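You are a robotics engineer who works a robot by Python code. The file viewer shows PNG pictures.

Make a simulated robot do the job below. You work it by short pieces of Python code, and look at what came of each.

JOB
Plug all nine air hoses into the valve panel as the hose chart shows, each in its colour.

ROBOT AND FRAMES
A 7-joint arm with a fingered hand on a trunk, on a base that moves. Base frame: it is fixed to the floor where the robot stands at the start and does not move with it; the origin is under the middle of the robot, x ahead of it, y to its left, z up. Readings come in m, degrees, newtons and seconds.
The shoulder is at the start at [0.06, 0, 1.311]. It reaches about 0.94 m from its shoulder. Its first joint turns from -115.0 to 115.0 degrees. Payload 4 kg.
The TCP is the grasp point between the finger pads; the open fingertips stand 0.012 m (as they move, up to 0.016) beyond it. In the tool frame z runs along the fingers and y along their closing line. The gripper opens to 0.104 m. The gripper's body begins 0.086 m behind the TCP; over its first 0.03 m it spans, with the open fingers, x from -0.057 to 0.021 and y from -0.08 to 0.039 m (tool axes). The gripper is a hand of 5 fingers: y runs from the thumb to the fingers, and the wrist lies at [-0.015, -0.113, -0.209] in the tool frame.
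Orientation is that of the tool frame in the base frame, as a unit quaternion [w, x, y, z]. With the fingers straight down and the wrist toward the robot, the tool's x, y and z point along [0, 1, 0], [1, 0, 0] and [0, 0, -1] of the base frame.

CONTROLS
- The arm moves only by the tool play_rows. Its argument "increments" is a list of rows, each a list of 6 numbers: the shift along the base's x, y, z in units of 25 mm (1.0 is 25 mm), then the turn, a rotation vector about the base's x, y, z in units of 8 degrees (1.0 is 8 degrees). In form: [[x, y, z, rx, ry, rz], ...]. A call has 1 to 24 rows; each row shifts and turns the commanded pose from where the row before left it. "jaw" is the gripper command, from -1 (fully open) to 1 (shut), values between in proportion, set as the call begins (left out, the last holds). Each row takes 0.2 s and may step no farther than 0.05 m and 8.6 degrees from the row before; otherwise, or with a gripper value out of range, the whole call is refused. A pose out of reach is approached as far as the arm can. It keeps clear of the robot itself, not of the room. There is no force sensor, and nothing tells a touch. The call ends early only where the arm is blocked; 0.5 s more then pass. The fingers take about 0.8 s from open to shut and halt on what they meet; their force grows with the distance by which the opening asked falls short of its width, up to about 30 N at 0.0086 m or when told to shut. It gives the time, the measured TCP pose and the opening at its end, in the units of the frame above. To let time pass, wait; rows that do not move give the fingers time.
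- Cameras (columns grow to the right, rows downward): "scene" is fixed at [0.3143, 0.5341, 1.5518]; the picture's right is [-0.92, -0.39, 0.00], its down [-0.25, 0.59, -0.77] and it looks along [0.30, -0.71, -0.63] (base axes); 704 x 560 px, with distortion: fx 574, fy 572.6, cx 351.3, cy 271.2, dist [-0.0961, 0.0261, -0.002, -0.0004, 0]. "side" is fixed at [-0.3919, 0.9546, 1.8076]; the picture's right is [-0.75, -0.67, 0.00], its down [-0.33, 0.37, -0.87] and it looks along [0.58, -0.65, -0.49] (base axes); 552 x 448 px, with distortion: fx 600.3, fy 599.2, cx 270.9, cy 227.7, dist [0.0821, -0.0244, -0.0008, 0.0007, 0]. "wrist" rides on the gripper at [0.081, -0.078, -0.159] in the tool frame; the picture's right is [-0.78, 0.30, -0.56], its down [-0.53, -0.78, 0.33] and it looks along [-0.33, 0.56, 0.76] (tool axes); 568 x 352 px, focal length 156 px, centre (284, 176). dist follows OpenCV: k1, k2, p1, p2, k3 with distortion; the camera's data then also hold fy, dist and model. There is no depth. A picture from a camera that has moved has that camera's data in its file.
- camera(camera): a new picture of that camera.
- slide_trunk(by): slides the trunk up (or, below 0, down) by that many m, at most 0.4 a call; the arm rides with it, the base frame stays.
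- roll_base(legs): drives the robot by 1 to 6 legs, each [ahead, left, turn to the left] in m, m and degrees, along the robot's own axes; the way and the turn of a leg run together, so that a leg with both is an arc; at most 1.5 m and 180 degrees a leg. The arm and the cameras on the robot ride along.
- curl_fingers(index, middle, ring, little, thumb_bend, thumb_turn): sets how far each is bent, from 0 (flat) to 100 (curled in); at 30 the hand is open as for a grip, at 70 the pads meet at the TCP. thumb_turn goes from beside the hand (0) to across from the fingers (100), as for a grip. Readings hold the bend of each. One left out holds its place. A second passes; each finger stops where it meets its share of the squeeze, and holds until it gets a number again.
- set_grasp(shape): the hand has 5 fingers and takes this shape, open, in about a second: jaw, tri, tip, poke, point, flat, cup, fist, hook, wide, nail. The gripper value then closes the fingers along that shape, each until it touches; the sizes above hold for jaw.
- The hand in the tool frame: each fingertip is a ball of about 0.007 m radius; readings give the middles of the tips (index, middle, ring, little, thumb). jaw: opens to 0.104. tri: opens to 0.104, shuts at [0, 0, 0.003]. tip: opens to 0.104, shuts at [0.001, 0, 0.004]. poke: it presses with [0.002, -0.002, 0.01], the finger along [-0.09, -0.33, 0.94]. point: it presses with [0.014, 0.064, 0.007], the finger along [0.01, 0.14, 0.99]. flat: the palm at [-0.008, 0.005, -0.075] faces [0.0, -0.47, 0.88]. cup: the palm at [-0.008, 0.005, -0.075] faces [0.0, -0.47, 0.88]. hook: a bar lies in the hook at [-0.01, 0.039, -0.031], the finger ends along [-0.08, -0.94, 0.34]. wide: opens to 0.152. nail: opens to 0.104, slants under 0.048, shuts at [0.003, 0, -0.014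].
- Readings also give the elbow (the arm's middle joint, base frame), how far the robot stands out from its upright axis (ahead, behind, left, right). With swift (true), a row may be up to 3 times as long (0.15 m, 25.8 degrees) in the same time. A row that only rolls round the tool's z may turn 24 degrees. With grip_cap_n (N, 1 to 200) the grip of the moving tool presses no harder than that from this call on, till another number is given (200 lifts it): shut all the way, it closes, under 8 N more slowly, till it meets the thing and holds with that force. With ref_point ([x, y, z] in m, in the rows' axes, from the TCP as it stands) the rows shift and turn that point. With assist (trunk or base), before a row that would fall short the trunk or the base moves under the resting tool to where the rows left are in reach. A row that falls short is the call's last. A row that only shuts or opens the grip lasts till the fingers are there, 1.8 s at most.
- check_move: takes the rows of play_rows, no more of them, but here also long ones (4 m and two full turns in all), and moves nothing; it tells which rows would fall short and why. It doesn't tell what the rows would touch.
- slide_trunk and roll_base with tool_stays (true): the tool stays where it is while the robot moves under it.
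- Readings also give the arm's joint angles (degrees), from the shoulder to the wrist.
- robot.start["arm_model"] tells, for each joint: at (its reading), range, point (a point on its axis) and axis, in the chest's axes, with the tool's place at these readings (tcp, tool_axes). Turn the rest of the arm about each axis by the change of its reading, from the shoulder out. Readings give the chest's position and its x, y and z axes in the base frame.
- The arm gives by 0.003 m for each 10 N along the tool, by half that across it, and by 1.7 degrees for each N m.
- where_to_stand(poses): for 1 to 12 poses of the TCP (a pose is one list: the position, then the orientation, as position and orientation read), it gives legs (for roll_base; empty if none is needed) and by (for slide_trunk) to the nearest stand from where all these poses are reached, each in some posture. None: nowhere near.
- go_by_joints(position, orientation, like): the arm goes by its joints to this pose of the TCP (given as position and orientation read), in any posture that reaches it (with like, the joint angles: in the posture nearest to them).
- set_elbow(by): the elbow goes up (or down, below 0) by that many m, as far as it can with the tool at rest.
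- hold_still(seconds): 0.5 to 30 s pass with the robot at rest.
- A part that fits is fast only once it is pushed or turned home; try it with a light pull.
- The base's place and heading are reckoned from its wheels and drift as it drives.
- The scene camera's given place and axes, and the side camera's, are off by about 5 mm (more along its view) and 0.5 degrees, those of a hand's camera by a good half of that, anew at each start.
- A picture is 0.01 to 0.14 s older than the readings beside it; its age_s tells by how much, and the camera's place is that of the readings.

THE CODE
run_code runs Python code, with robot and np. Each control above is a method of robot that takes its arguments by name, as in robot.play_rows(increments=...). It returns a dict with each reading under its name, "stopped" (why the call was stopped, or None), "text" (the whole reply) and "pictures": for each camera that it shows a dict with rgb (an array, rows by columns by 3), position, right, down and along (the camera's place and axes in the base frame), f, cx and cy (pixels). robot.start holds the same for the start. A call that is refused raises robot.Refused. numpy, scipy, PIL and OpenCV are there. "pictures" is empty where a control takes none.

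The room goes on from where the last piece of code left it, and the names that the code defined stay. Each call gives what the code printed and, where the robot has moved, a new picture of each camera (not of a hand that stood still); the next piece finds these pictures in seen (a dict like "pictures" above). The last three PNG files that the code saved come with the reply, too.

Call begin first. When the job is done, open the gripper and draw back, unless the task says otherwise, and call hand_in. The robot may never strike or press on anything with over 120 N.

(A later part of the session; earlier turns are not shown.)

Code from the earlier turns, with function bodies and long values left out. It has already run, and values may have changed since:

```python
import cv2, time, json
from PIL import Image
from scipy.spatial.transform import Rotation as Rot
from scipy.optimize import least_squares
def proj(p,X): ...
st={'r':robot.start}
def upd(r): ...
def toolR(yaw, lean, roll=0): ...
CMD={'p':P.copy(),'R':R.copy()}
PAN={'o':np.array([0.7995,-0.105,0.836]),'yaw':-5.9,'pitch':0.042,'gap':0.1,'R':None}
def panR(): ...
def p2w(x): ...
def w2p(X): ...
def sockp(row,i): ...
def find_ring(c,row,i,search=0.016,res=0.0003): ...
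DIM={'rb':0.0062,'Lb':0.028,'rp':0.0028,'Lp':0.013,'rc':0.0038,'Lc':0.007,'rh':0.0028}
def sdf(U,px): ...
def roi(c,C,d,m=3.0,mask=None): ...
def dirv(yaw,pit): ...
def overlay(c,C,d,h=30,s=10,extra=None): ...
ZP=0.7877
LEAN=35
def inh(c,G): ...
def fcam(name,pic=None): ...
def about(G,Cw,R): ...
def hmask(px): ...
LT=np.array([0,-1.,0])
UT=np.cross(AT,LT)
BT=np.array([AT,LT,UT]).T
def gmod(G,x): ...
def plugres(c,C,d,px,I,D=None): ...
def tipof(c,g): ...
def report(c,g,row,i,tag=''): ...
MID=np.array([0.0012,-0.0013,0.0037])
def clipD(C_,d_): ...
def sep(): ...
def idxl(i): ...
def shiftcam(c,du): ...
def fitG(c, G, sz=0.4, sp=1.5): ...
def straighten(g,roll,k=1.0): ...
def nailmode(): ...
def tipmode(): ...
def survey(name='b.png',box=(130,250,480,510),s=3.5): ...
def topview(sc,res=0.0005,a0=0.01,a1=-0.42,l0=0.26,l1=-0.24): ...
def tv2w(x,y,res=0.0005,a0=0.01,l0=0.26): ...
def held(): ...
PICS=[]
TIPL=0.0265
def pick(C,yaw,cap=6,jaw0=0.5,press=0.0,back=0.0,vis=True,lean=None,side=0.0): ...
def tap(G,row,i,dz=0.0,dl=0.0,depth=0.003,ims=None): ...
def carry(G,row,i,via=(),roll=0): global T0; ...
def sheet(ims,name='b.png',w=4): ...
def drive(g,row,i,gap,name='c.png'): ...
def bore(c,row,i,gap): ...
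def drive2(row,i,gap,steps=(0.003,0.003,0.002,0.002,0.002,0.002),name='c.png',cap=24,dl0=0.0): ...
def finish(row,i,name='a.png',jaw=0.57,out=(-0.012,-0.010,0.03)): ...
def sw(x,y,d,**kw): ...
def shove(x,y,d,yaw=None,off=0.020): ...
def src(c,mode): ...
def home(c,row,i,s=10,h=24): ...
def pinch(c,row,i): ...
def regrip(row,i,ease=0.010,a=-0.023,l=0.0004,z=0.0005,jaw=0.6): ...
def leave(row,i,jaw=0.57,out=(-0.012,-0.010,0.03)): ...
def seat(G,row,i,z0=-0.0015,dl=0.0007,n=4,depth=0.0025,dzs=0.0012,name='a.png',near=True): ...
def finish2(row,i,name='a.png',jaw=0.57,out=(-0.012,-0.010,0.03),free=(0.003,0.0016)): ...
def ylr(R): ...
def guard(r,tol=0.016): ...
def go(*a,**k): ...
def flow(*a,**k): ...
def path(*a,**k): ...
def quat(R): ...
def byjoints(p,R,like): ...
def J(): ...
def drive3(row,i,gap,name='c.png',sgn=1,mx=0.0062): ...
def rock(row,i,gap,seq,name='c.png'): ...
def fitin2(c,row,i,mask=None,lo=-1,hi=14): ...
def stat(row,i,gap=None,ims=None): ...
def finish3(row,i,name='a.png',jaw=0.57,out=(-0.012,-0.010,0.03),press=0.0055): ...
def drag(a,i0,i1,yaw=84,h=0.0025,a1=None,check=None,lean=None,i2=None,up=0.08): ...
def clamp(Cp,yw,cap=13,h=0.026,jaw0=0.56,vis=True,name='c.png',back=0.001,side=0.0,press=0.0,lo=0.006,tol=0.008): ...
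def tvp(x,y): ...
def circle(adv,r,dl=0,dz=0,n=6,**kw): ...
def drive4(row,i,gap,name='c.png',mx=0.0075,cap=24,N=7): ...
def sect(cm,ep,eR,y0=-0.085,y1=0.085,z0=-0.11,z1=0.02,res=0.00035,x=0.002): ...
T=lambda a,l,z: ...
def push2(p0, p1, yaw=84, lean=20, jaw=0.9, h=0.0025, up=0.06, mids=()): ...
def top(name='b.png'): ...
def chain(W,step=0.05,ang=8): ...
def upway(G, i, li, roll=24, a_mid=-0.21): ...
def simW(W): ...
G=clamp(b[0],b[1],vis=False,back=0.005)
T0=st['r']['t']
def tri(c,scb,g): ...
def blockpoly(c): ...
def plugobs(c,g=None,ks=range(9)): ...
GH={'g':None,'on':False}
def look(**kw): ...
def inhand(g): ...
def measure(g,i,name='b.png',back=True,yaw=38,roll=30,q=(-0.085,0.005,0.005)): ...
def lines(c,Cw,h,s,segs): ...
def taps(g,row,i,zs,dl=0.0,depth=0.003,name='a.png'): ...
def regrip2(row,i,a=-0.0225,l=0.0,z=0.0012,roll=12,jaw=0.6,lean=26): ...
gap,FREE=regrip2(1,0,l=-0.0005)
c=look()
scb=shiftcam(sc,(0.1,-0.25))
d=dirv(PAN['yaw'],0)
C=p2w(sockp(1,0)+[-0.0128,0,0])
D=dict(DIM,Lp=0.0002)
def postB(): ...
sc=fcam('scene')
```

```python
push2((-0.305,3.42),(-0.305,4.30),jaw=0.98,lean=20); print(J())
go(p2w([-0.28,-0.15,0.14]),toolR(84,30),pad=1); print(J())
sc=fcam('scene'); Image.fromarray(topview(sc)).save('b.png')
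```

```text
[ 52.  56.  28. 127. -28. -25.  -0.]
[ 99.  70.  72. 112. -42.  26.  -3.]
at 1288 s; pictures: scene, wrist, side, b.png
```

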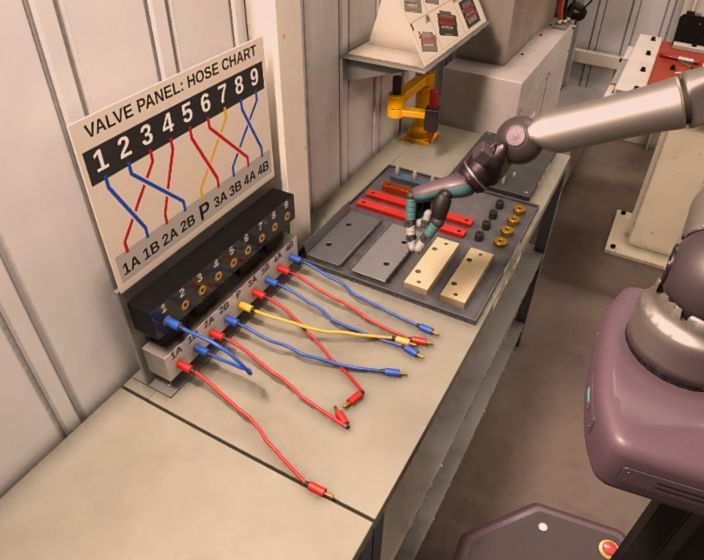

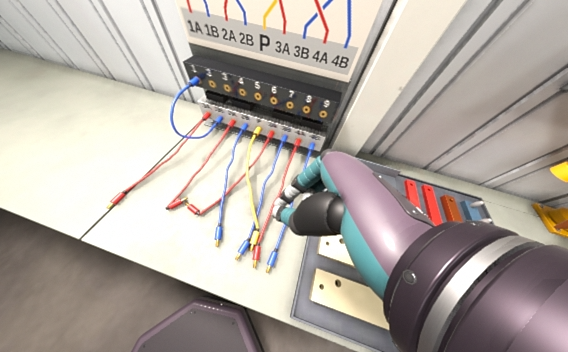

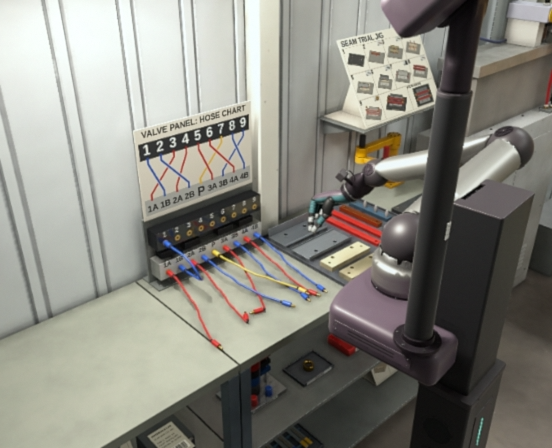

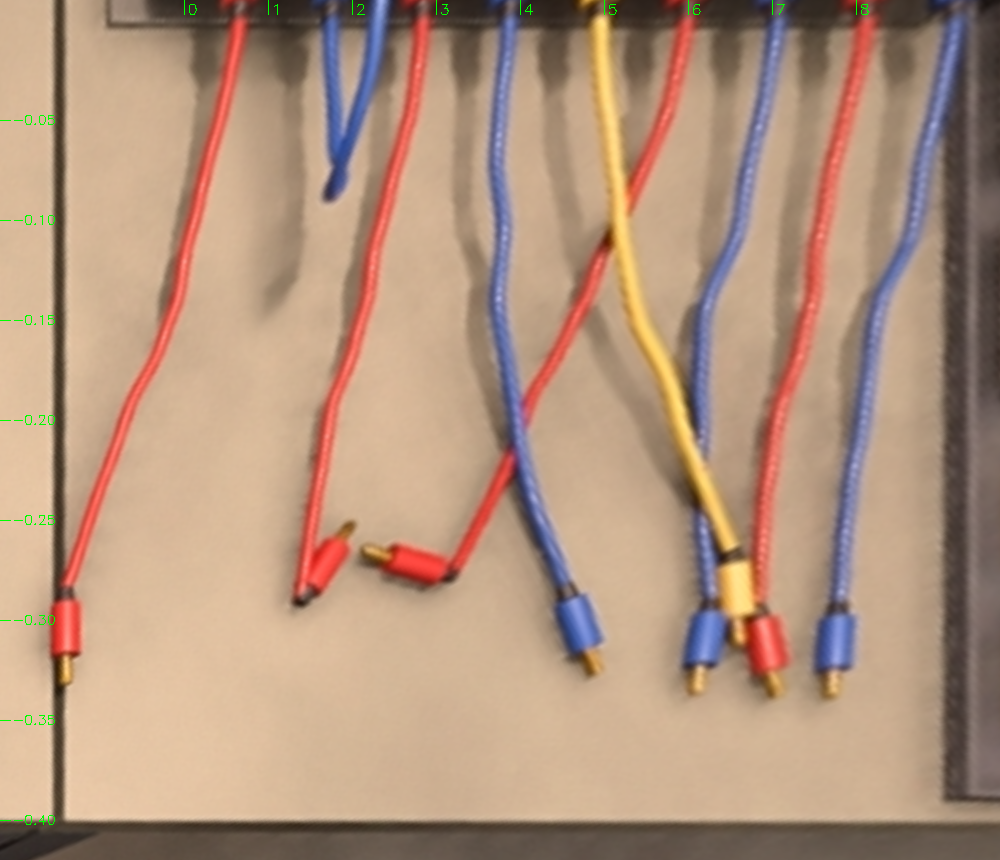

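```python
def upway(G,i,li,a_mid=-0.20,q=(-0.088,0.0,0.022)):
    Jt=G['C']-G['d']*0.019; at=lambda q,R:p2w(q)-R@Jt
    y0=ylr(CMD['R'])[0]%360; y0=y0-360 if y0>290 else y0
    j0=w2p(CMD['p']+CMD['R']@Jt); lt=idxl(i); lm=0.5*lt+0.5*idxl(li)
    W=[(CMD['p']+[0,0,0.008],CMD['R'],0.008),(CMD['p']+[0,0,0.022]+panR()@[0.002,0,0],CMD['R'],0.015)]
    R=CMD['R']; W.append((at([j0[0]+0.02,0.75*j0[1]+0.25*lm,0.02],R),R,0.025))
    y1=y0-min(40,max(y0-90,0)); R=toolR(y1,28); W.append((at([min(a_mid-0.03,j0[0]+0.05),0.35*j0[1]+0.65*lm,0.075],R),R,0.025))
    for y,ln,ro,a,z in ((125,34,3,a_mid-0.005,0.10),(84,36,14,a_mid+0.035,0.12)):
        if y<y1-10: R=toolR(y,ln,ro); W.append((at([a,lm,z],R),R,0.025))
    R=toolR(38,LEAN,30); W.append((about(G,p2w(sockp(1,i)+q),R),R,0.025))
    return W
def fetch(Cp,yw,li,i,back=0.007,press=0.0007,q=(-0.088,0.0,0.022)):
    global T0,G
    Rp=toolR(yw,26); pp=Cp+[0,0,0.06]-Rp@MID
    if abs(yw-ylr(CMD['R'])[0])>80: go(p2w([-0.29,0.5*(w2p(pp)[1]+w2p(CMD['p'])[1]),0.09]),toolR(0.5*(yw+ylr(CMD['R'])[0]),28))
    go(pp,Rp,jaw=0.56); print(J())
    G=clamp(Cp,yw,vis=False,back=back,press=press); T0=st['r']['t']
    flow(upway(G,i,li,q=q)); held(); print(J())
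    return measure(G,i,back=False)
def tvq(x,y):
    C=tv2w(x,y); C[2]=ZP; return C
nailmode()
g=fetch(tvq(579,624),193,3,1)
```

```text
[ 54.  97.  72.  76. -52.  89. -78.]
 refit [-0.9  3.   0. ] 7.0 1.03
 low refit [-1.3 -1.7  0. ] -0.4 1.34
 pick err [ 0.1 -1.2  0.8]
 at bench: mid-plug mm [7.6 3.2 0.9] cmd-est [-0.8 -0.3 -0.9]
 closed [ 0.0038  0.0099 -0.0141] [ 0.0033 -0.0134 -0.0162] plug-MID (f,l,u) [ 8.2  0.9 -0.3]
 gripped sep 0.0233 fit [-2.2 -1.7  0.  -0.1  0. ]
[ 12.  51.  20.  84. -23.  26.  84.]
 2view [ 0.9  0.4  1.6  9.  18.5] in hand [-4.1 18.2] [6.3 1.  1.3] t 8.3 sep 0.0236
at 1309 s; pictures: scene, wrist, side, c.png, b.png
```

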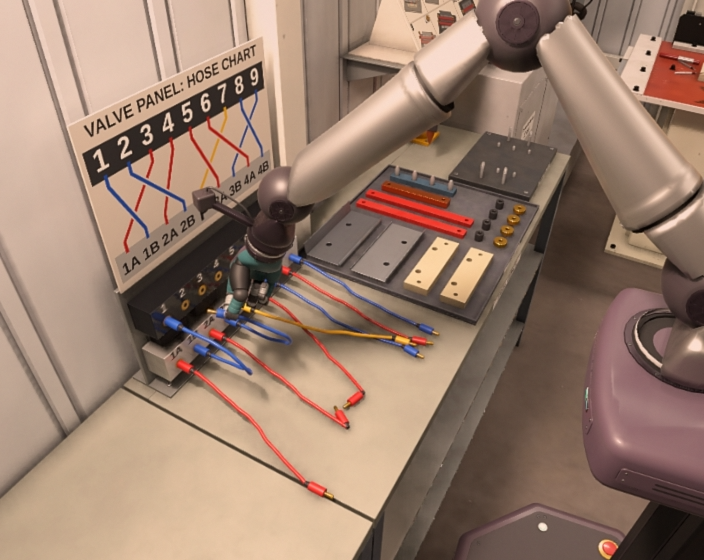

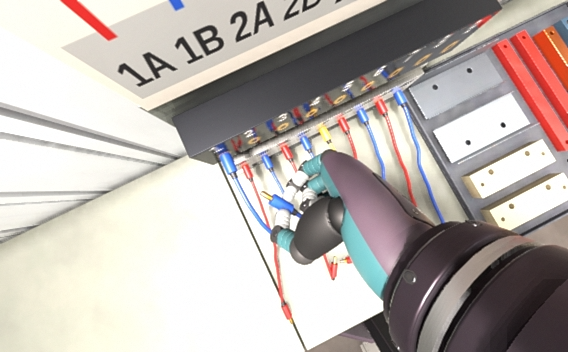

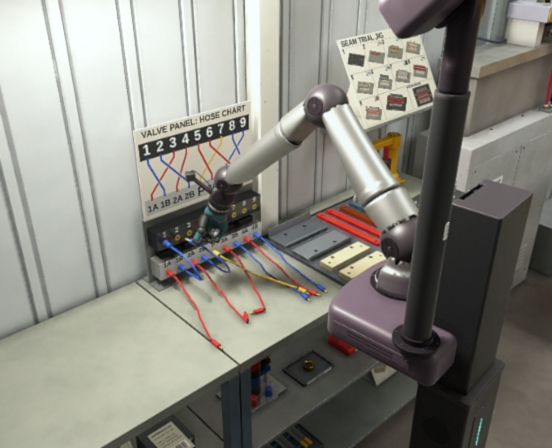

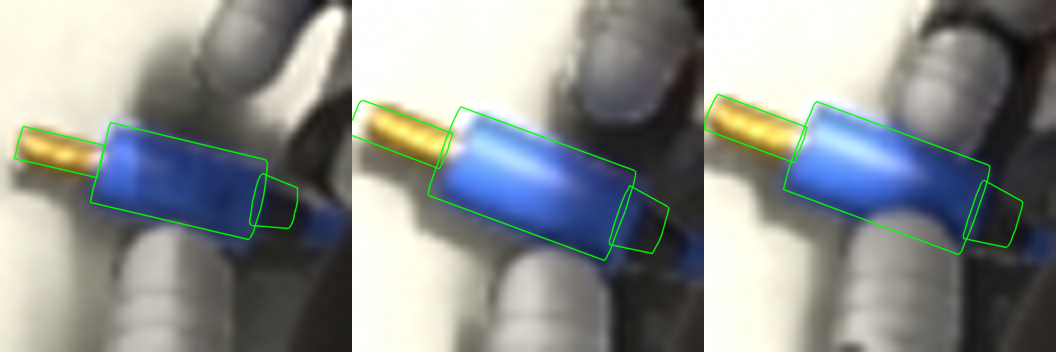

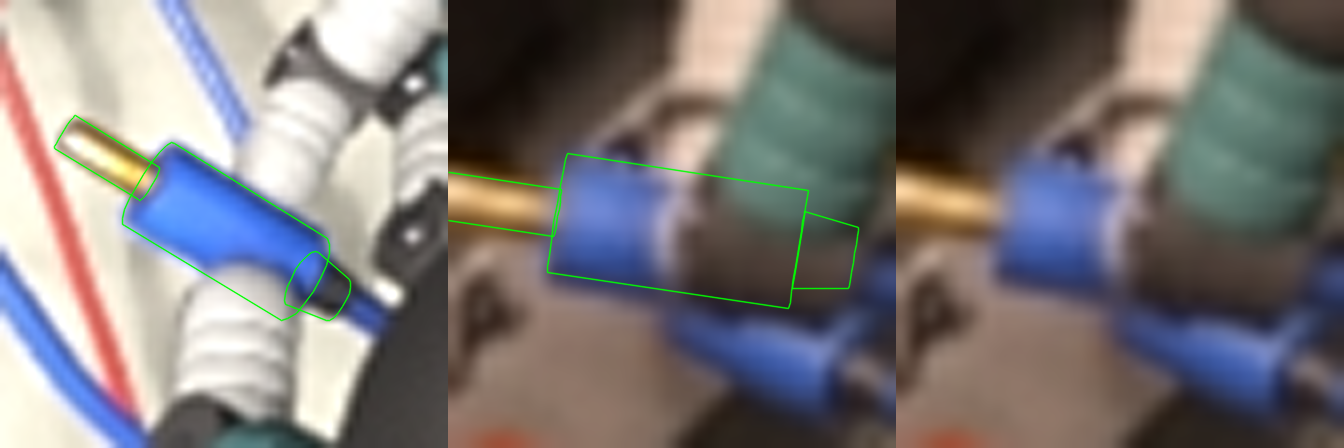

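```python
def face(cm,l0=0.22,l1=-0.22,z0=0.15,z1=-0.05,res=0.0003,a=0):
    ls=np.arange(l0,l1,-res); zs=np.arange(z0,z1,-res); L,Z_=np.meshgrid(ls,zs)
    P=np.stack([np.full(L.size,a),L.ravel(),Z_.ravel()],1)@panR().T+PAN['o']; U=proj(cm,P).astype(np.float32)
    im=cv2.remap(np.asarray(cm['rgb']),U[:,0].reshape(L.shape),U[:,1].reshape(L.shape),cv2.INTER_CUBIC)
    im=np.clip(255*(im/255.)**0.6,0,255).astype(np.uint8).copy()
    for z in np.arange(0.14,-0.05,-0.01):
        Y=int((z0-z)/res); cv2.line(im,(0,Y),(25,Y),(0,255,0),1); cv2.putText(im,'%d'%round(z*1000),(27,Y+4),0,0.4,(0,255,0),1); cv2.line(im,(700,Y),(715,Y),(0,255,0),1)
    return im
Image.fromarray(np.vstack([face(sc,z1=0.0),face(PICS_far:=c,z1=0.0)])).save('a.png')
c=look(); g1,x=fitG(c,g); print(np.round(x,1),c['tips'][[0,4]])
```

```text
[-0.3 -0.1  0.   0.1  0. ] [[ 0.004   0.01   -0.0125]
 [ 0.0028 -0.0136 -0.0156]]
at 1309 s; pictures: a.png
```

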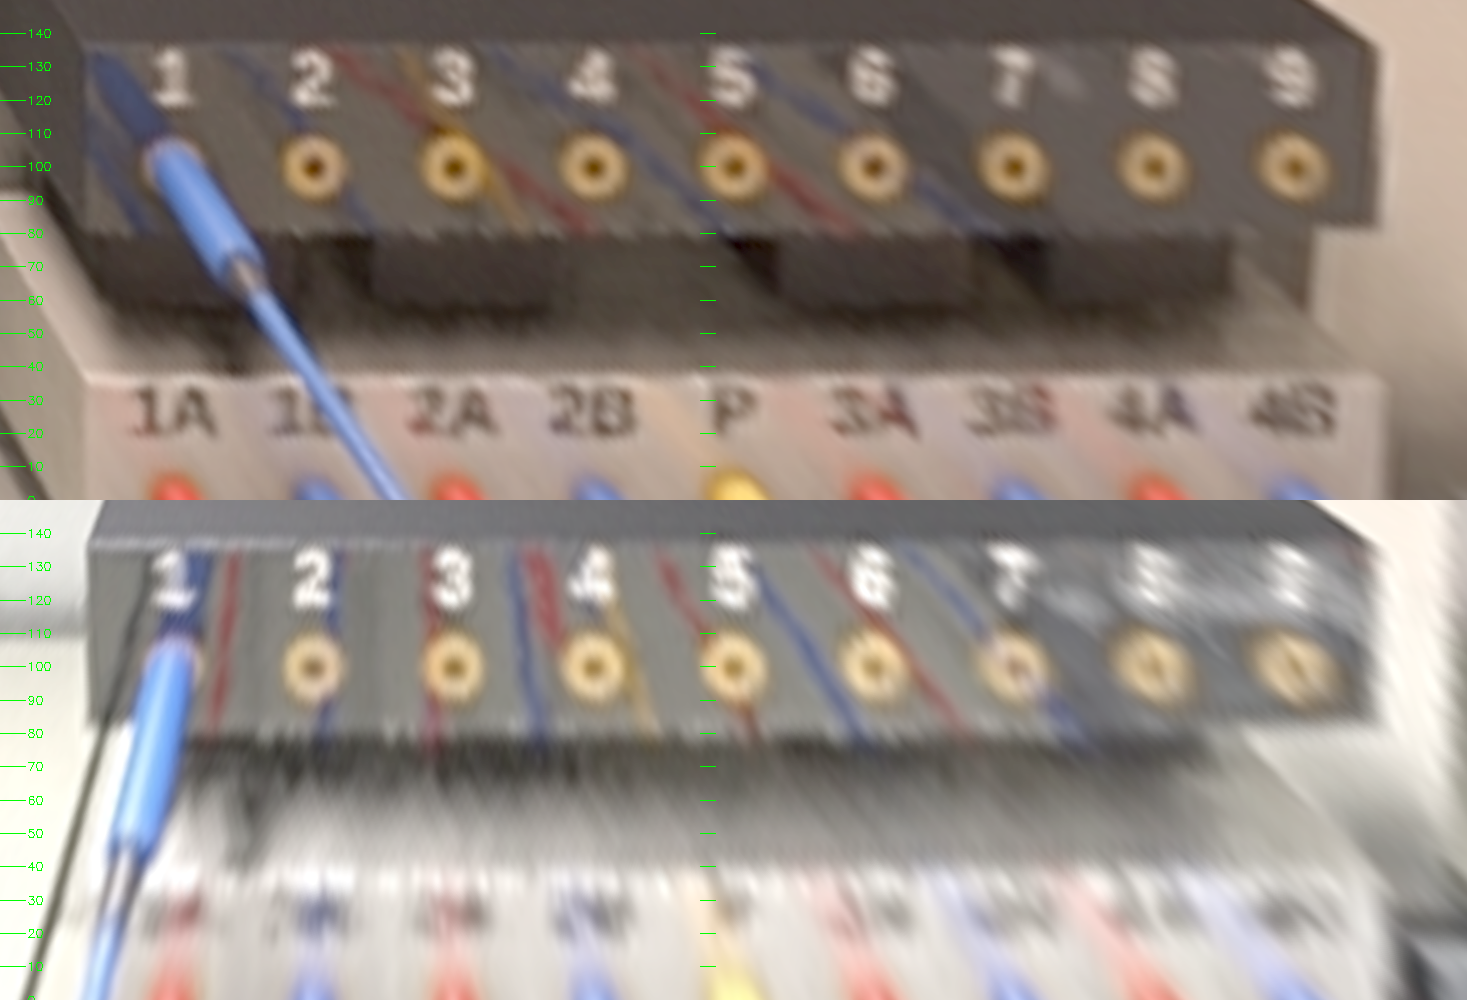

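```python
def mono(g):
    c=look(); g1,x=fitG(c,g); g1,x2=fitG(c,g1); return c,g1,np.round(x+x2,1)
def repitch(g,x):
    # read an apparent turn in the picture as a tilt about the pinch axis
    ap=x[3]; dp=-ap/0.49; piv=MID+BT@[0,0,-0.001]; Rr=Rot.from_rotvec(-np.radians(dp)*LT).as_matrix()
    return {'C':piv+Rr@(g['C']-piv),'d':Rr@g['d']}
def level(g,idx=3.9,target=0.0,name='a.png'):
    R=toolR(PAN['yaw'],LEAN,0); tip={'C':g['C']+g['d']*TIPL}; l=idxl(idx); ims=[]
    flow([(about(tip,p2w([-0.045,l,0.09]),R),R,0.025),(about(tip,p2w([-0.010,l,0.074]),R),R,0.012)])
    c,g1,x=mono(g); print(' before edge',x); g=repitch(g,x); print('   now',*inhand(g)); t=w2p(tipof(c,g)); print('   tip',np.round(t*1000,1))
    go(CMD['p']+panR()@[0.006-t[0],0,0.0745-t[2]],step=0.006,pad=1)
    c=look(); ims.append(overlay(c,*inh(c,g),h=28,s=7)); pz=w2p(c['ep']+c['eR']@MID)[2]
    u0=((g['C']-MID)@BT)[2]-((g['C']-MID)@BT)[0]*(g['d']@UT)
    go(CMD['p']+panR()@[-0.001,0,0.0775-u0-pz-np.radians(target)*0.026],step=0.003,pad=1)
    c=look(); ims.append(overlay(c,*inh(c,g),h=28,s=7)); print('   pinch',np.round(w2p(c['ep']+c['eR']@MID)*1000,1))
    path([CMD['p']+panR()@[0,0,-0.003],CMD['p']+panR()@[-0.008,0,-0.003],CMD['p']+panR()@[-0.018,0,-0.003]])
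    piv=MID+BT@[0,0,u0]; Rr=Rot.from_rotvec(np.radians(inhand(g)[0][1]-target)*LT).as_matrix(); g={'C':piv+Rr@(g['C']-piv),'d':Rr@g['d']}
    c,g1,x=mono(g); print(' after',x,*inhand(g1),round(sep(),4)); ims.append(overlay(c,*inh(c,g1),h=28,s=7))
    Image.fromarray(np.hstack(ims)).save(name); return g1
print(inhand(repitch(g,[0,0,0,-1.0])), inhand(gmod(g,np.array([0,0,0,0,2.0]))))
# apparent yaw per degree of pitch
cc=look(); gp=repitch(g,[0,0,0,-4.9]); U=lambda g_:np.diff(proj(cc,np.array([inh(cc,g_)[0],tipof(cc,g_)])),axis=0)[0]; an=lambda v:np.degrees(np.arctan2(v[1],v[0]))
print(an(U(g)),an(U(gp)),an(U(gmod(g,np.array([0,0,0,-4.9,0])))))
g=level(g)
```

```text
(array([-4.2, 20.2]), array([6.2, 1. , 1.5])) (array([-4.2, 20.2]), array([6.3, 1. , 1.3]))
-148.4051231641806 -143.42920820833996 -143.98641202044243
 before edge [ 0.2 -0.7  0.   4.2  0. ]
   now [-4.   9.6] [6.6 1.  0.3]
   tip [-10.3   6.6  69.6]
   pinch [-24.6   6.8  78.5]
 after [-0.7 -0.8  0.   0.7  0. ] [-3.2  0.1] [ 6.   0.2 -0.8] 0.0234
at 1315 s; pictures: scene, wrist, side, a.png
```

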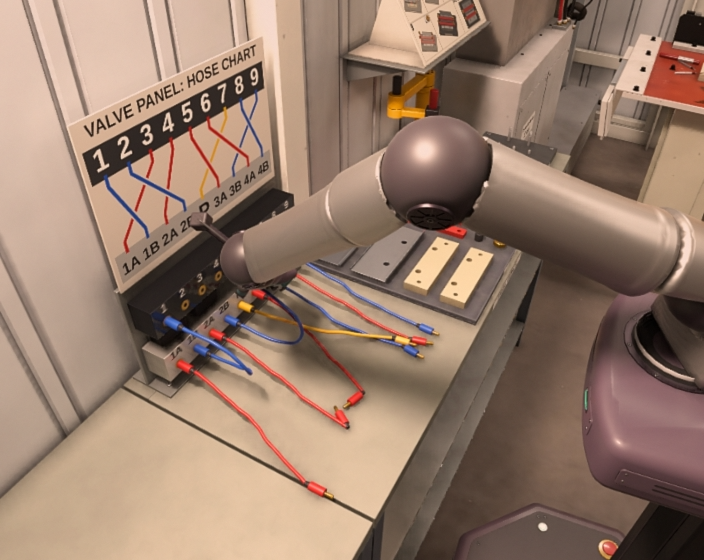

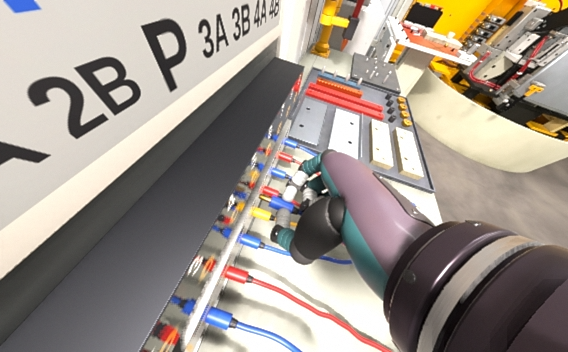

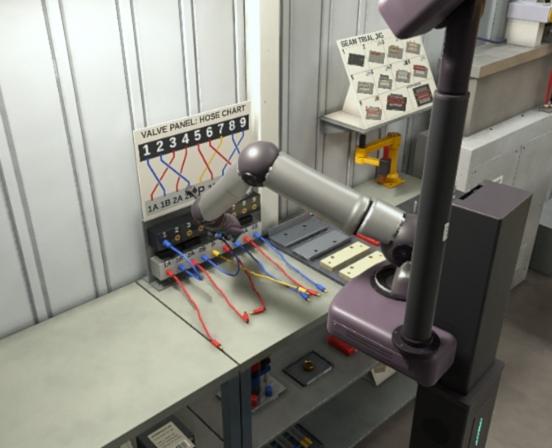

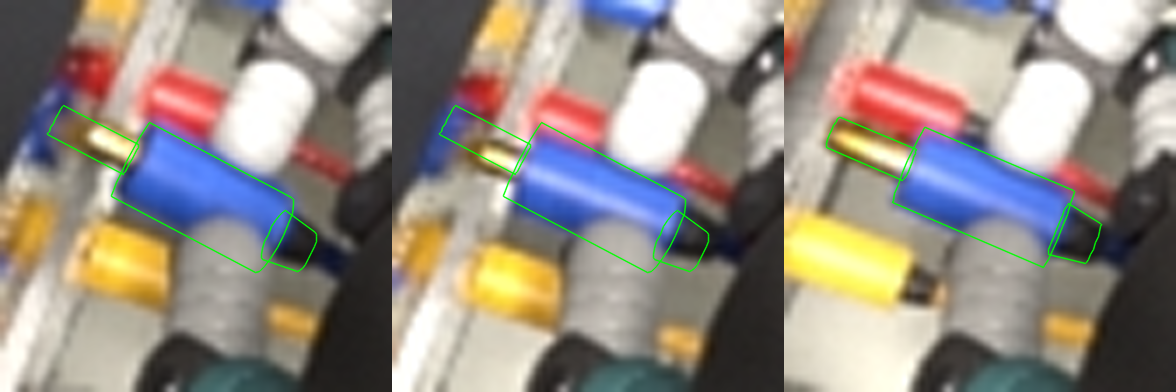

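```python
def approach(g,i,R=None,roll=12,z=-0.0005,dl=0.0,depth=0.003,name='a.png'):
    global FREE
    R=toolR(PAN['yaw'],LEAN,roll) if R is None else R; S=sockp(1,i); c=look(); o=(CMD['p']-c['ep'])@panR()
    GH.update(g=g,on=True); l0=w2p(inh(c,g)[0])
    flow([(about(g,p2w([min(l0[0],-0.05),0.8*l0[1]+0.2*S[1],0.115]+o),R),R,0.02),(about(g,p2w(S+[-0.05,0,0.013]+o),R),R,0.025),(about(g,p2w(S+[-0.035,0,0]+o),R),R,0.008)]); held()
    c,g1,x=mono(g); print(' mono',x,*inhand(g1)); g=g1; GH['g']=g; t=report(c,g,1,i,'before')
    go(CMD['p']+panR()@((np.array([-0.003,dl,z])-t)*[1,0.9,0.9]),step=0.004,pad=1)
    c=look(); g,x=fitG(c,g); t=report(c,g,1,i,'near  '); FREE=(CMD['p']-c['ep'])@panR(); ims=[overlay(c,*inh(c,g),h=26,s=7,extra=[p2w(S)])]
    P0=CMD['p']+panR()@((np.array([0,dl,z])-t)*[1,0.6,0.6])
    path([P0+panR()@[a,0,0] for a in (-0.001,depth*0.5,depth)])
    c=look(); PICS.append(c); xx,m=fitin2(c,1,i); t2=w2p(tipof(c,g))-S
    print(' tap',np.round(t2*1000,1),'GAP',np.round(xx,1),'lead',np.round(((CMD['p']-c['ep'])@panR()-FREE)*1000,1),'sep',round(sep(),4),'t',round(st['r']['t']-T0,1))
    ims.append(overlay(c,*m,h=26,s=7,extra=[p2w(S)])); Image.fromarray(np.hstack(ims)).save(name); return g,xx[0]
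g,gap=approach(g,1)
```

```text
mono [ 0.1  0.6  0.  -2.2  0. ] [-5.4  0.1] [ 6.1  0.8 -0.8]
before tip(a,l,z)mm [-9.8 -2.  -1.4] yaw,pitch [-5.1 -1.3] cmd-est [-0.1 -2.3 -0. ] gw 0.008 n 9
near   tip(a,l,z)mm [-3.5  0.2  0.2] yaw,pitch [-6.8 -1.7] cmd-est [ 0.1 -2.9 -0.9] gw 0.008 n 8
 tap [ 1.8  0.8 -1.8] GAP [14.4  0.3 -7.5] lead [ 1.2 -0.6  1.6] sep 0.0228 t 19.3
at 1320 s; pictures: scene, wrist, side, a.png
```

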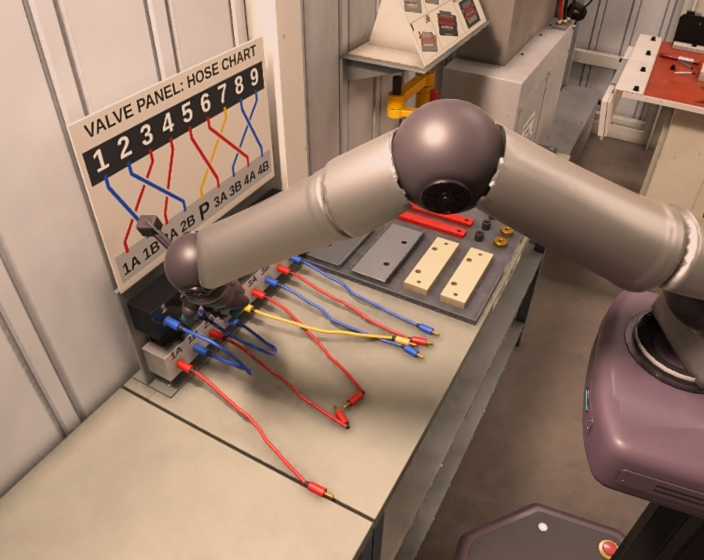

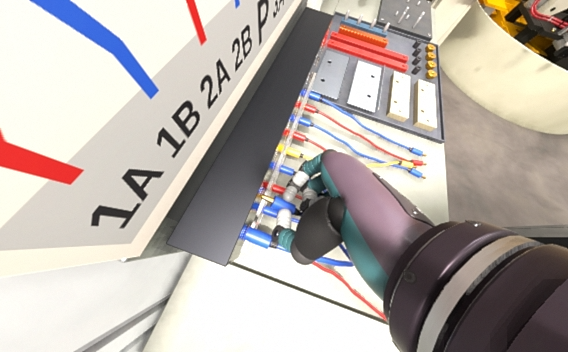

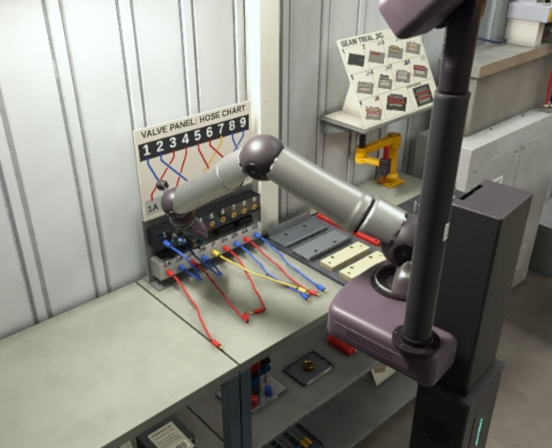

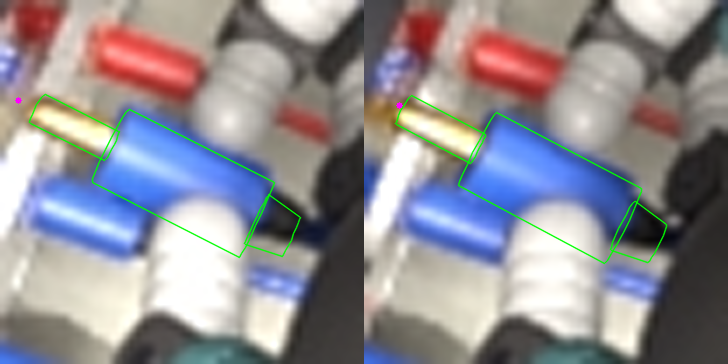

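```python
GH['on']=False
go(CMD['p']+panR()@[-0.012,0,0.004],step=0.004,pad=1)
g0=g; ims=[]
def probe(tag):
    global g
    c,g,x=mono(g); print(tag.ljust(10),*inhand(g),'tips dx',round((c['tips'][0][0]-c['tips'][4][0])*1000,1),'sep',round(sep(),4),'t',round(st['r']['t']-T0,1)); ims.append(overlay(c,*inh(c,g),h=26,s=5))
probe('start')
upd(robot.hold_still(seconds=3)); probe('wait')
for tag,d in (('right',(0,-0.03,0.006)),('back',(-0.035,0,0)),('forward',(0.035,0,0)),('down',(0,-0.01,-0.03)),('up',(0,0.01,0.03))):
    go(CMD['p']+panR()@d,step=0.012,pad=1); probe(tag)
Image.fromarray(np.hstack(ims)).save('a.png')
```

```text
start      [-8.2  0.1] [ 5.1  2.2 -0.8] tips dx 0.6 sep 0.0225 t 20.7
wait       [-8.5  0.1] [ 5.2  2.2 -0.8] tips dx 0.6 sep 0.0225 t 23.7
right      [-8.9  0.1] [ 5.2  1.6 -0.8] tips dx 0.6 sep 0.0225 t 25.0
back       [-8.1  0.1] [ 4.8  1.7 -0.8] tips dx 1.1 sep 0.0225 t 26.3
forward    [-8.7  0.1] [ 4.8  1.6 -0.8] tips dx 1.1 sep 0.0225 t 27.4
down       [-9.1  0.1] [ 4.9  1.7 -0.8] tips dx 1.1 sep 0.0225 t 28.6
up         [-8.8  0.1] [ 4.8  1.6 -0.8] tips dx 1.1 sep 0.0225 t 29.8
at 1330 s; pictures: scene, wrist, side, a.png
```

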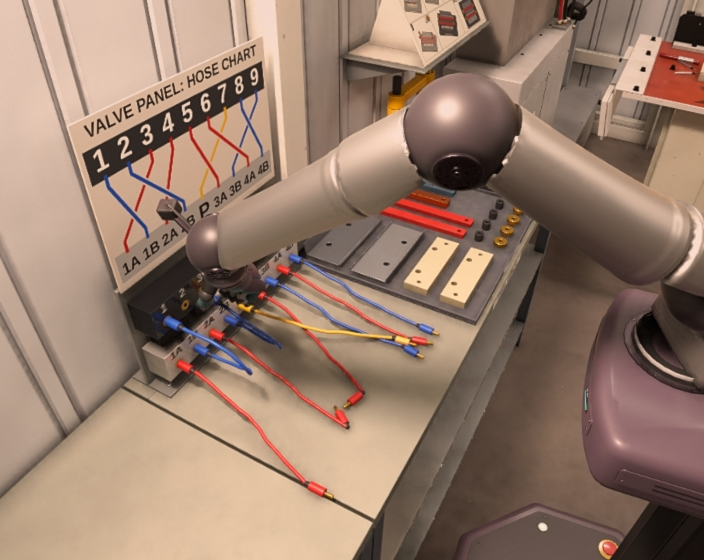

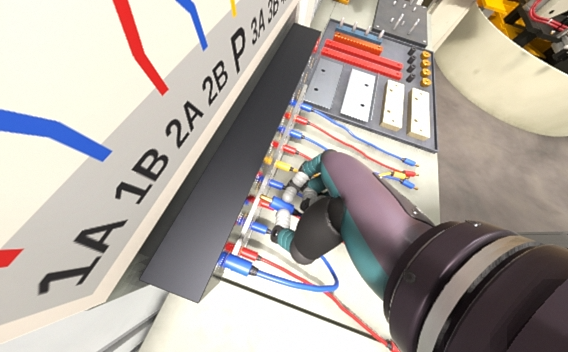

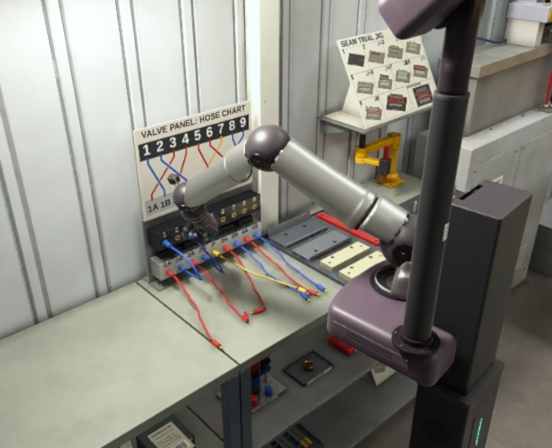

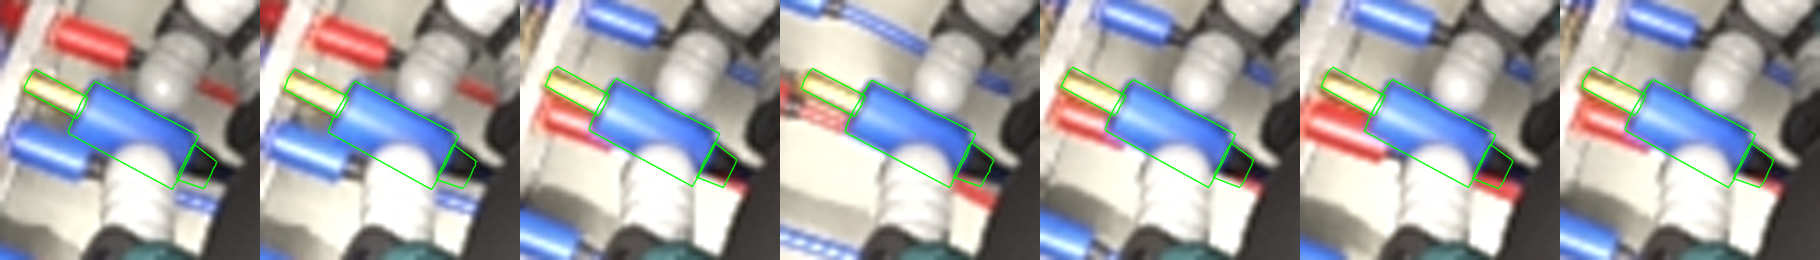

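```python
ims=[]
Cw=p2w(sockp(1,1)+[-0.085,-0.01,0.022])
go(about(g,Cw,CMD['R']),step=0.02,pad=1); probe('moved')
for tag,R in (('roll30',toolR(PAN['yaw'],LEAN,30)),('yaw38',toolR(38,LEAN,30))):
    go(about(g,Cw,R),R,pad=1); probe(tag)
g=measure(g,1,back=False)
for tag,R in (('yaw-6',toolR(PAN['yaw'],LEAN,30)),('roll12',toolR(PAN['yaw'],LEAN,12))):
    go(about(g,Cw,R),R,pad=1); probe(tag)
Image.fromarray(np.hstack(ims)).save('a.png')
```

```text
moved      [-8.4  0.1] [ 4.6  1.6 -0.8] tips dx 1.1 sep 0.0225 t 31.0
roll30     [-6.3  0.1] [ 4.7  1.4 -0.8] tips dx 0.7 sep 0.024 t 32.3
yaw38      [-8.3  0.1] [ 5.   1.3 -0.8] tips dx 0.7 sep 0.024 t 34.3
 2view [ 0.6 -0.4 -0.6  6.8 14.1] in hand [-1.9 14.1] [ 5.6  0.8 -1.4] t 34.3 sep 0.024
yaw-6      [ 0.7 14.1] [ 5.2  0.9 -1.4] tips dx 0.7 sep 0.024 t 36.4
roll12     [-1.3 14.1] [ 5.1  0.7 -1.4] tips dx 0.7 sep 0.024 t 37.5
at 1338 s; pictures: scene, wrist, side, b.png, a.png
```

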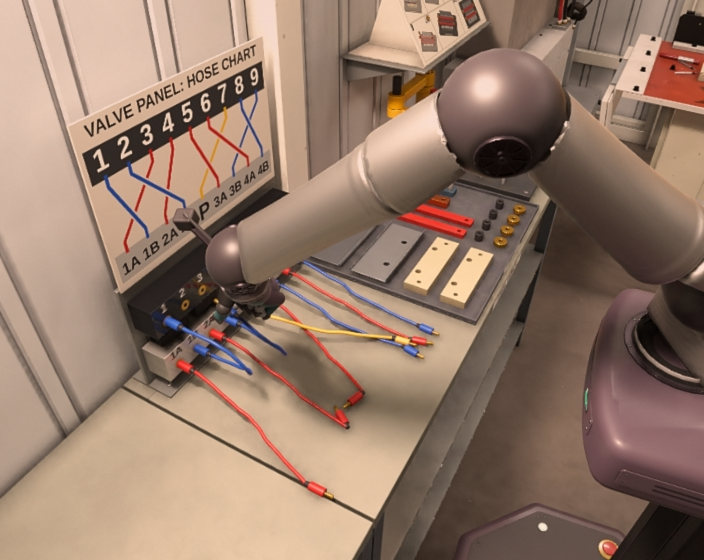

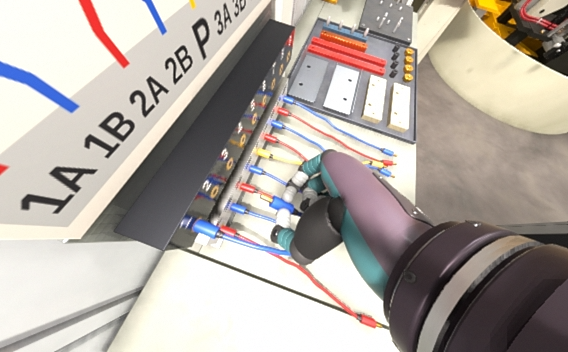

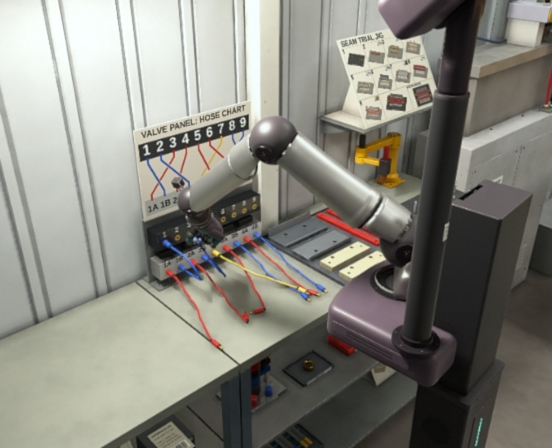

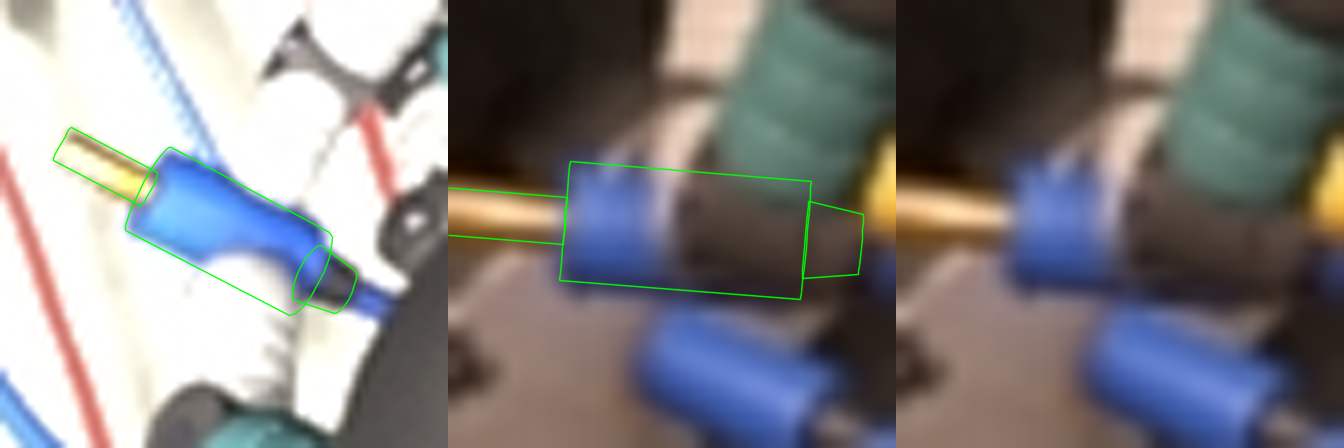

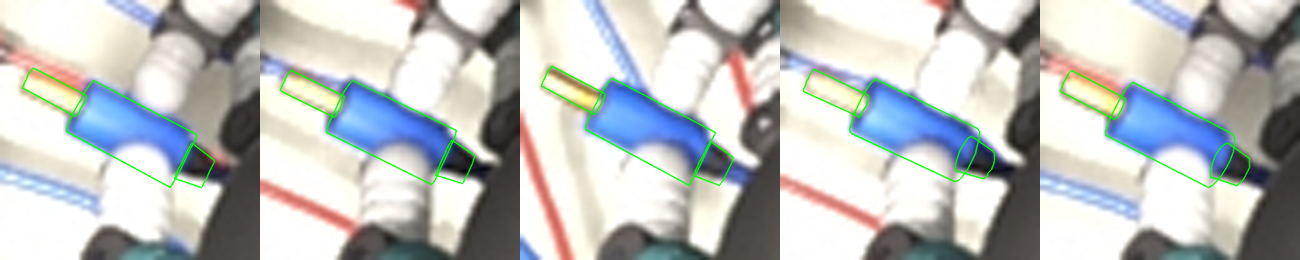

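```python
R=straighten(g,12,0.7); print(ylr(R))
g,gap=approach(g,1,R=R,z=-0.0002); print('cam',np.round(w2p(PICS[-1]['position'])*1000))
```

```text
[-5. 16. 12.]
 mono [-0.2  0.5  0.  -1.3  0. ] [-2.5 14.1] [ 4.9  1.2 -1.4]
before tip(a,l,z)mm [-8.6  0.   0.5] yaw,pitch [-2.6  3.8] cmd-est [ 0.3 -2.9  0.2] gw 0.0068 n 9
near   tip(a,l,z)mm [-2.2  0.1 -0.3] yaw,pitch [-3.   3.7] cmd-est [-0.5 -3.2  0.3] gw 0.0068 n 9
 tap [ 2.  -1.2  0.6] GAP [11.5 -0.5 -2.3] lead [ 1.   1.2 -0.8] sep 0.024 t 41.5
cam [  7. 162. 271.]
at 1342 s; pictures: scene, wrist, side, a.png
```

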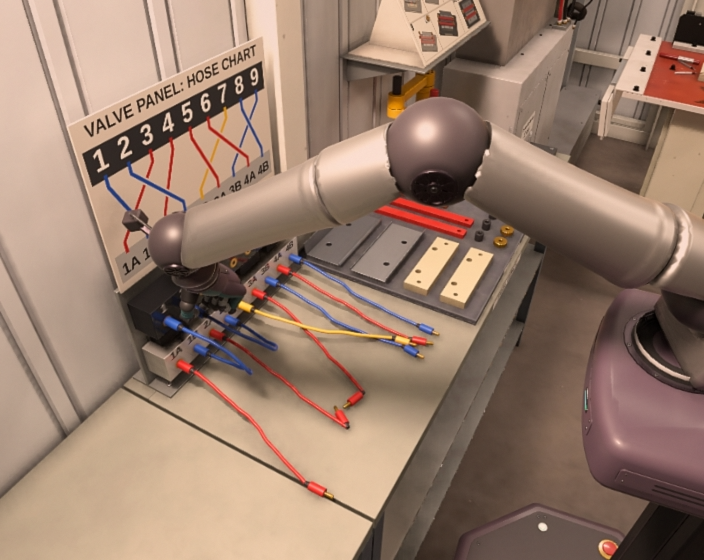

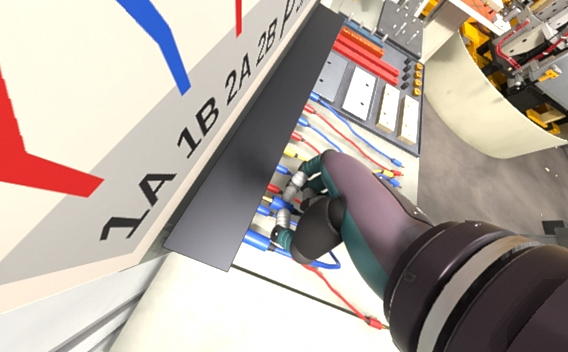

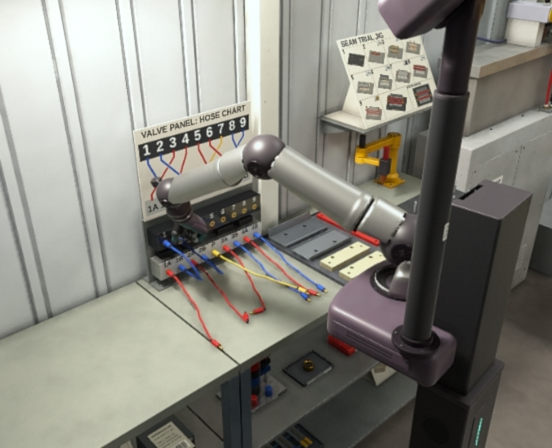

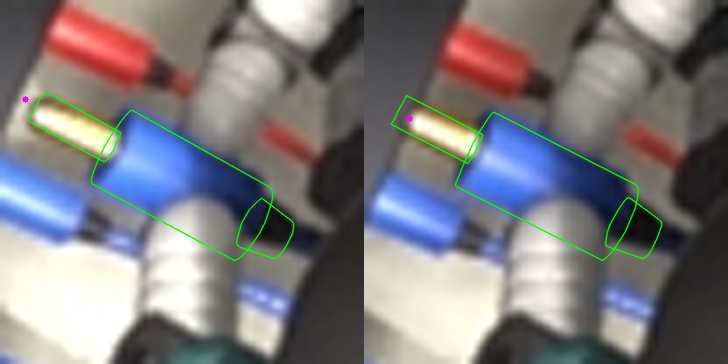

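```python
def toppoly(c):
    S=np.array([p2w([a,l,0.137]) for a in (0.0,0.045) for l in np.linspace(-0.195,0.195,15)])
    S=S[(S-c['position'])@c['along']>0.02]; return proj(c,S)
def fitin2(c,row,i,mask=None,lo=-1,hi=14):
    mask=hmask
    mk=lambda x:(p2w(sockp(row,i)+[0,x[1]/1000,0])-dirv(PAN['yaw']+x[2],0)*(0.013+x[0]/1000),dirv(PAN['yaw']+x[2],0))
    px0,I0=roi(c,*mk([lo+0.5,0,0]),m=2.5,mask=mask); px1,I1=roi(c,*mk([11,0,0]),m=2.5,mask=mask)
    px=np.vstack([px0,px1]);I=np.vstack([I0,I1]); px,k=np.unique(px,axis=0,return_index=True); I=I[k]
    u0=proj(c,p2w(sockp(row,i)))[0]; u1=proj(c,p2w(sockp(row,i)+[-0.01,0,0]))[0]; t=(u1-u0)/np.linalg.norm(u1-u0)
    k=((px-u0)@t>0.3)&(sdf(toppoly(c),px)>1.2); px=px[k];I=I[k]
    E=[(np.sum(np.sqrt(1+plugres(c,*mk([g_,l_,0]),px,I,clipD(*mk([g_,l_,0])))**2)),g_,l_) for g_ in np.arange(lo+0.5,hi,1.0) for l_ in (-0.8,0.8)]
    _,g_,l_=min(E)
    x=least_squares(lambda x:np.r_[plugres(c,*mk(x),px,I,clipD(*mk(x)))*0.25,x[1]/1.0,x[2]/5],np.array([g_,l_,0.]),loss='soft_l1',f_scale=0.5,max_nfev=25,x_scale=[1,1,4]).x
    return x,mk(x)
gap=rock(1,1,gap,[(2,0.3,0.8),(2,0,0.8)])
```

```text
gap,lat,yaw [ 9.7 -0.  -4.3] mid lat 1.7 pinch [-27.1  -0.2   2.3] lead [ 0.5 -3.  -1.3] sep 0.0234
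  gap,lat,yaw [ 6.3 -0.  -1.9] mid lat 0.6 pinch [-25.9  -0.8   2.5] lead [ 1.4 -2.4 -0.7] sep 0.023
at 1344 s; pictures: scene, wrist, side, c.png
```

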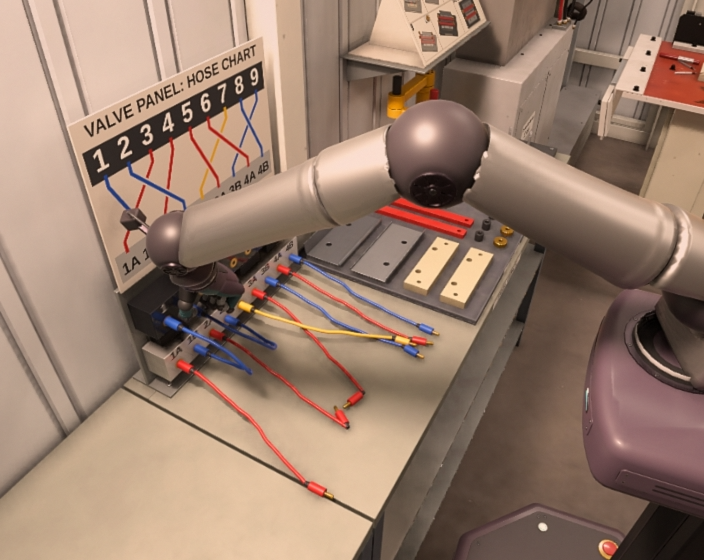

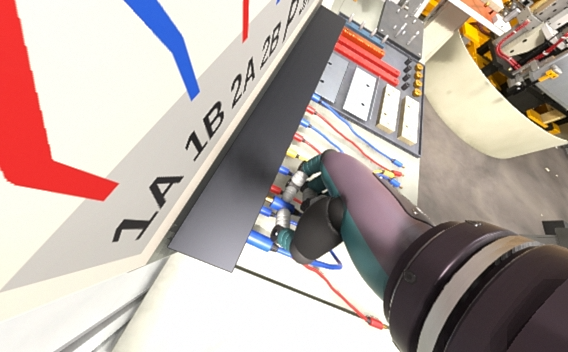

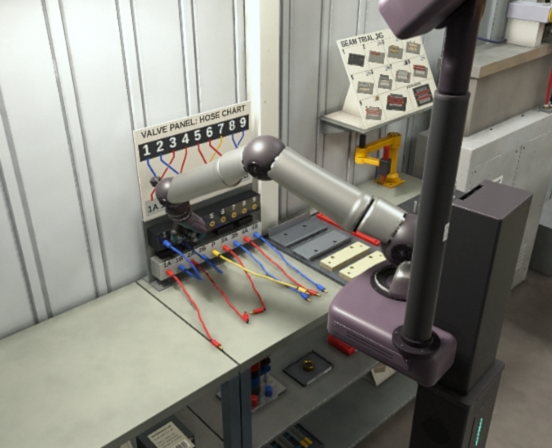

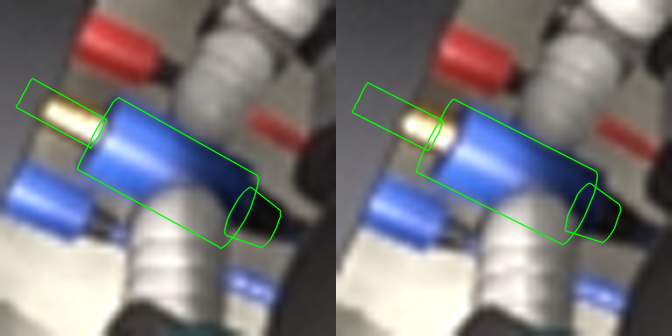

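```python
ims=[]
circle(0.0025,0.001,dl=0.0003,dz=-0.0007); gap=stat(1,1,0,ims); pa=pinch(PICS[-1],1,1)[0]
if pa<-0.0238: circle(0.0015,0.0012); gap=stat(1,1,0,ims); pa=pinch(PICS[-1],1,1)[0]
Image.fromarray(np.hstack(ims)).save('a.png')
assert pa>-0.0245
gap,FREE=regrip2(1,1,l=0.0,jaw=0.63)
if gap<8.5 and sep()>0.02: gap=drive4(1,1,gap,mx=0.007)
```

```text
gap,lat,yaw [ 5.5 -0.8 -2.3] mid lat -0.1 pinch [-24.5  -1.7   0.9] lead [ 2.5 -1.2  0.2] sep 0.0232
  gap,lat,yaw [ 4.2  0.3 -2. ] mid lat 0.9 pinch [-23.1  -0.6   1.4] lead [ 2.5 -2.3 -0.2] sep 0.0232
  open pinch [-23.1  -1.8   0.6]
  open pinch [-21.7   1.2   1.7]
  open pinch [-23.1   0.3   2.1]
  gap,lat,yaw [ 6.6  0.3 -5. ] mid lat 2.0 pinch [-23.4   0.1   2. ] lead [ 0.9 -2.7 -0.6] sep 0.0231
  gap,lat,yaw [ 5.1  0.6 -3.4] mid lat 1.7 pinch [-21.    0.3   2.3] lead [ 2.  -2.4 -0.8] sep 0.0241
  gap,lat,yaw [ 5.3  0.1 -6.2] mid lat 2.1 pinch [-19.9   0.7   1.6] lead [ 4.4 -2.3 -0.2] sep 0.0225
  gap,lat,yaw [ 3.6  0.3 -6.3] mid lat 2.1 pinch [-17.3   0.8   1.9] lead [ 5.  -1.8 -0.5] sep 0.0241
  gap,lat,yaw [-2.6  0.6 -3.8] mid lat 1.3 pinch [-13.2   0.5   1.8] lead [ 3.5 -1.2 -0.4] sep 0.0224
at 1361 s; pictures: scene, wrist, side, a.png, b.png, c.png
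```

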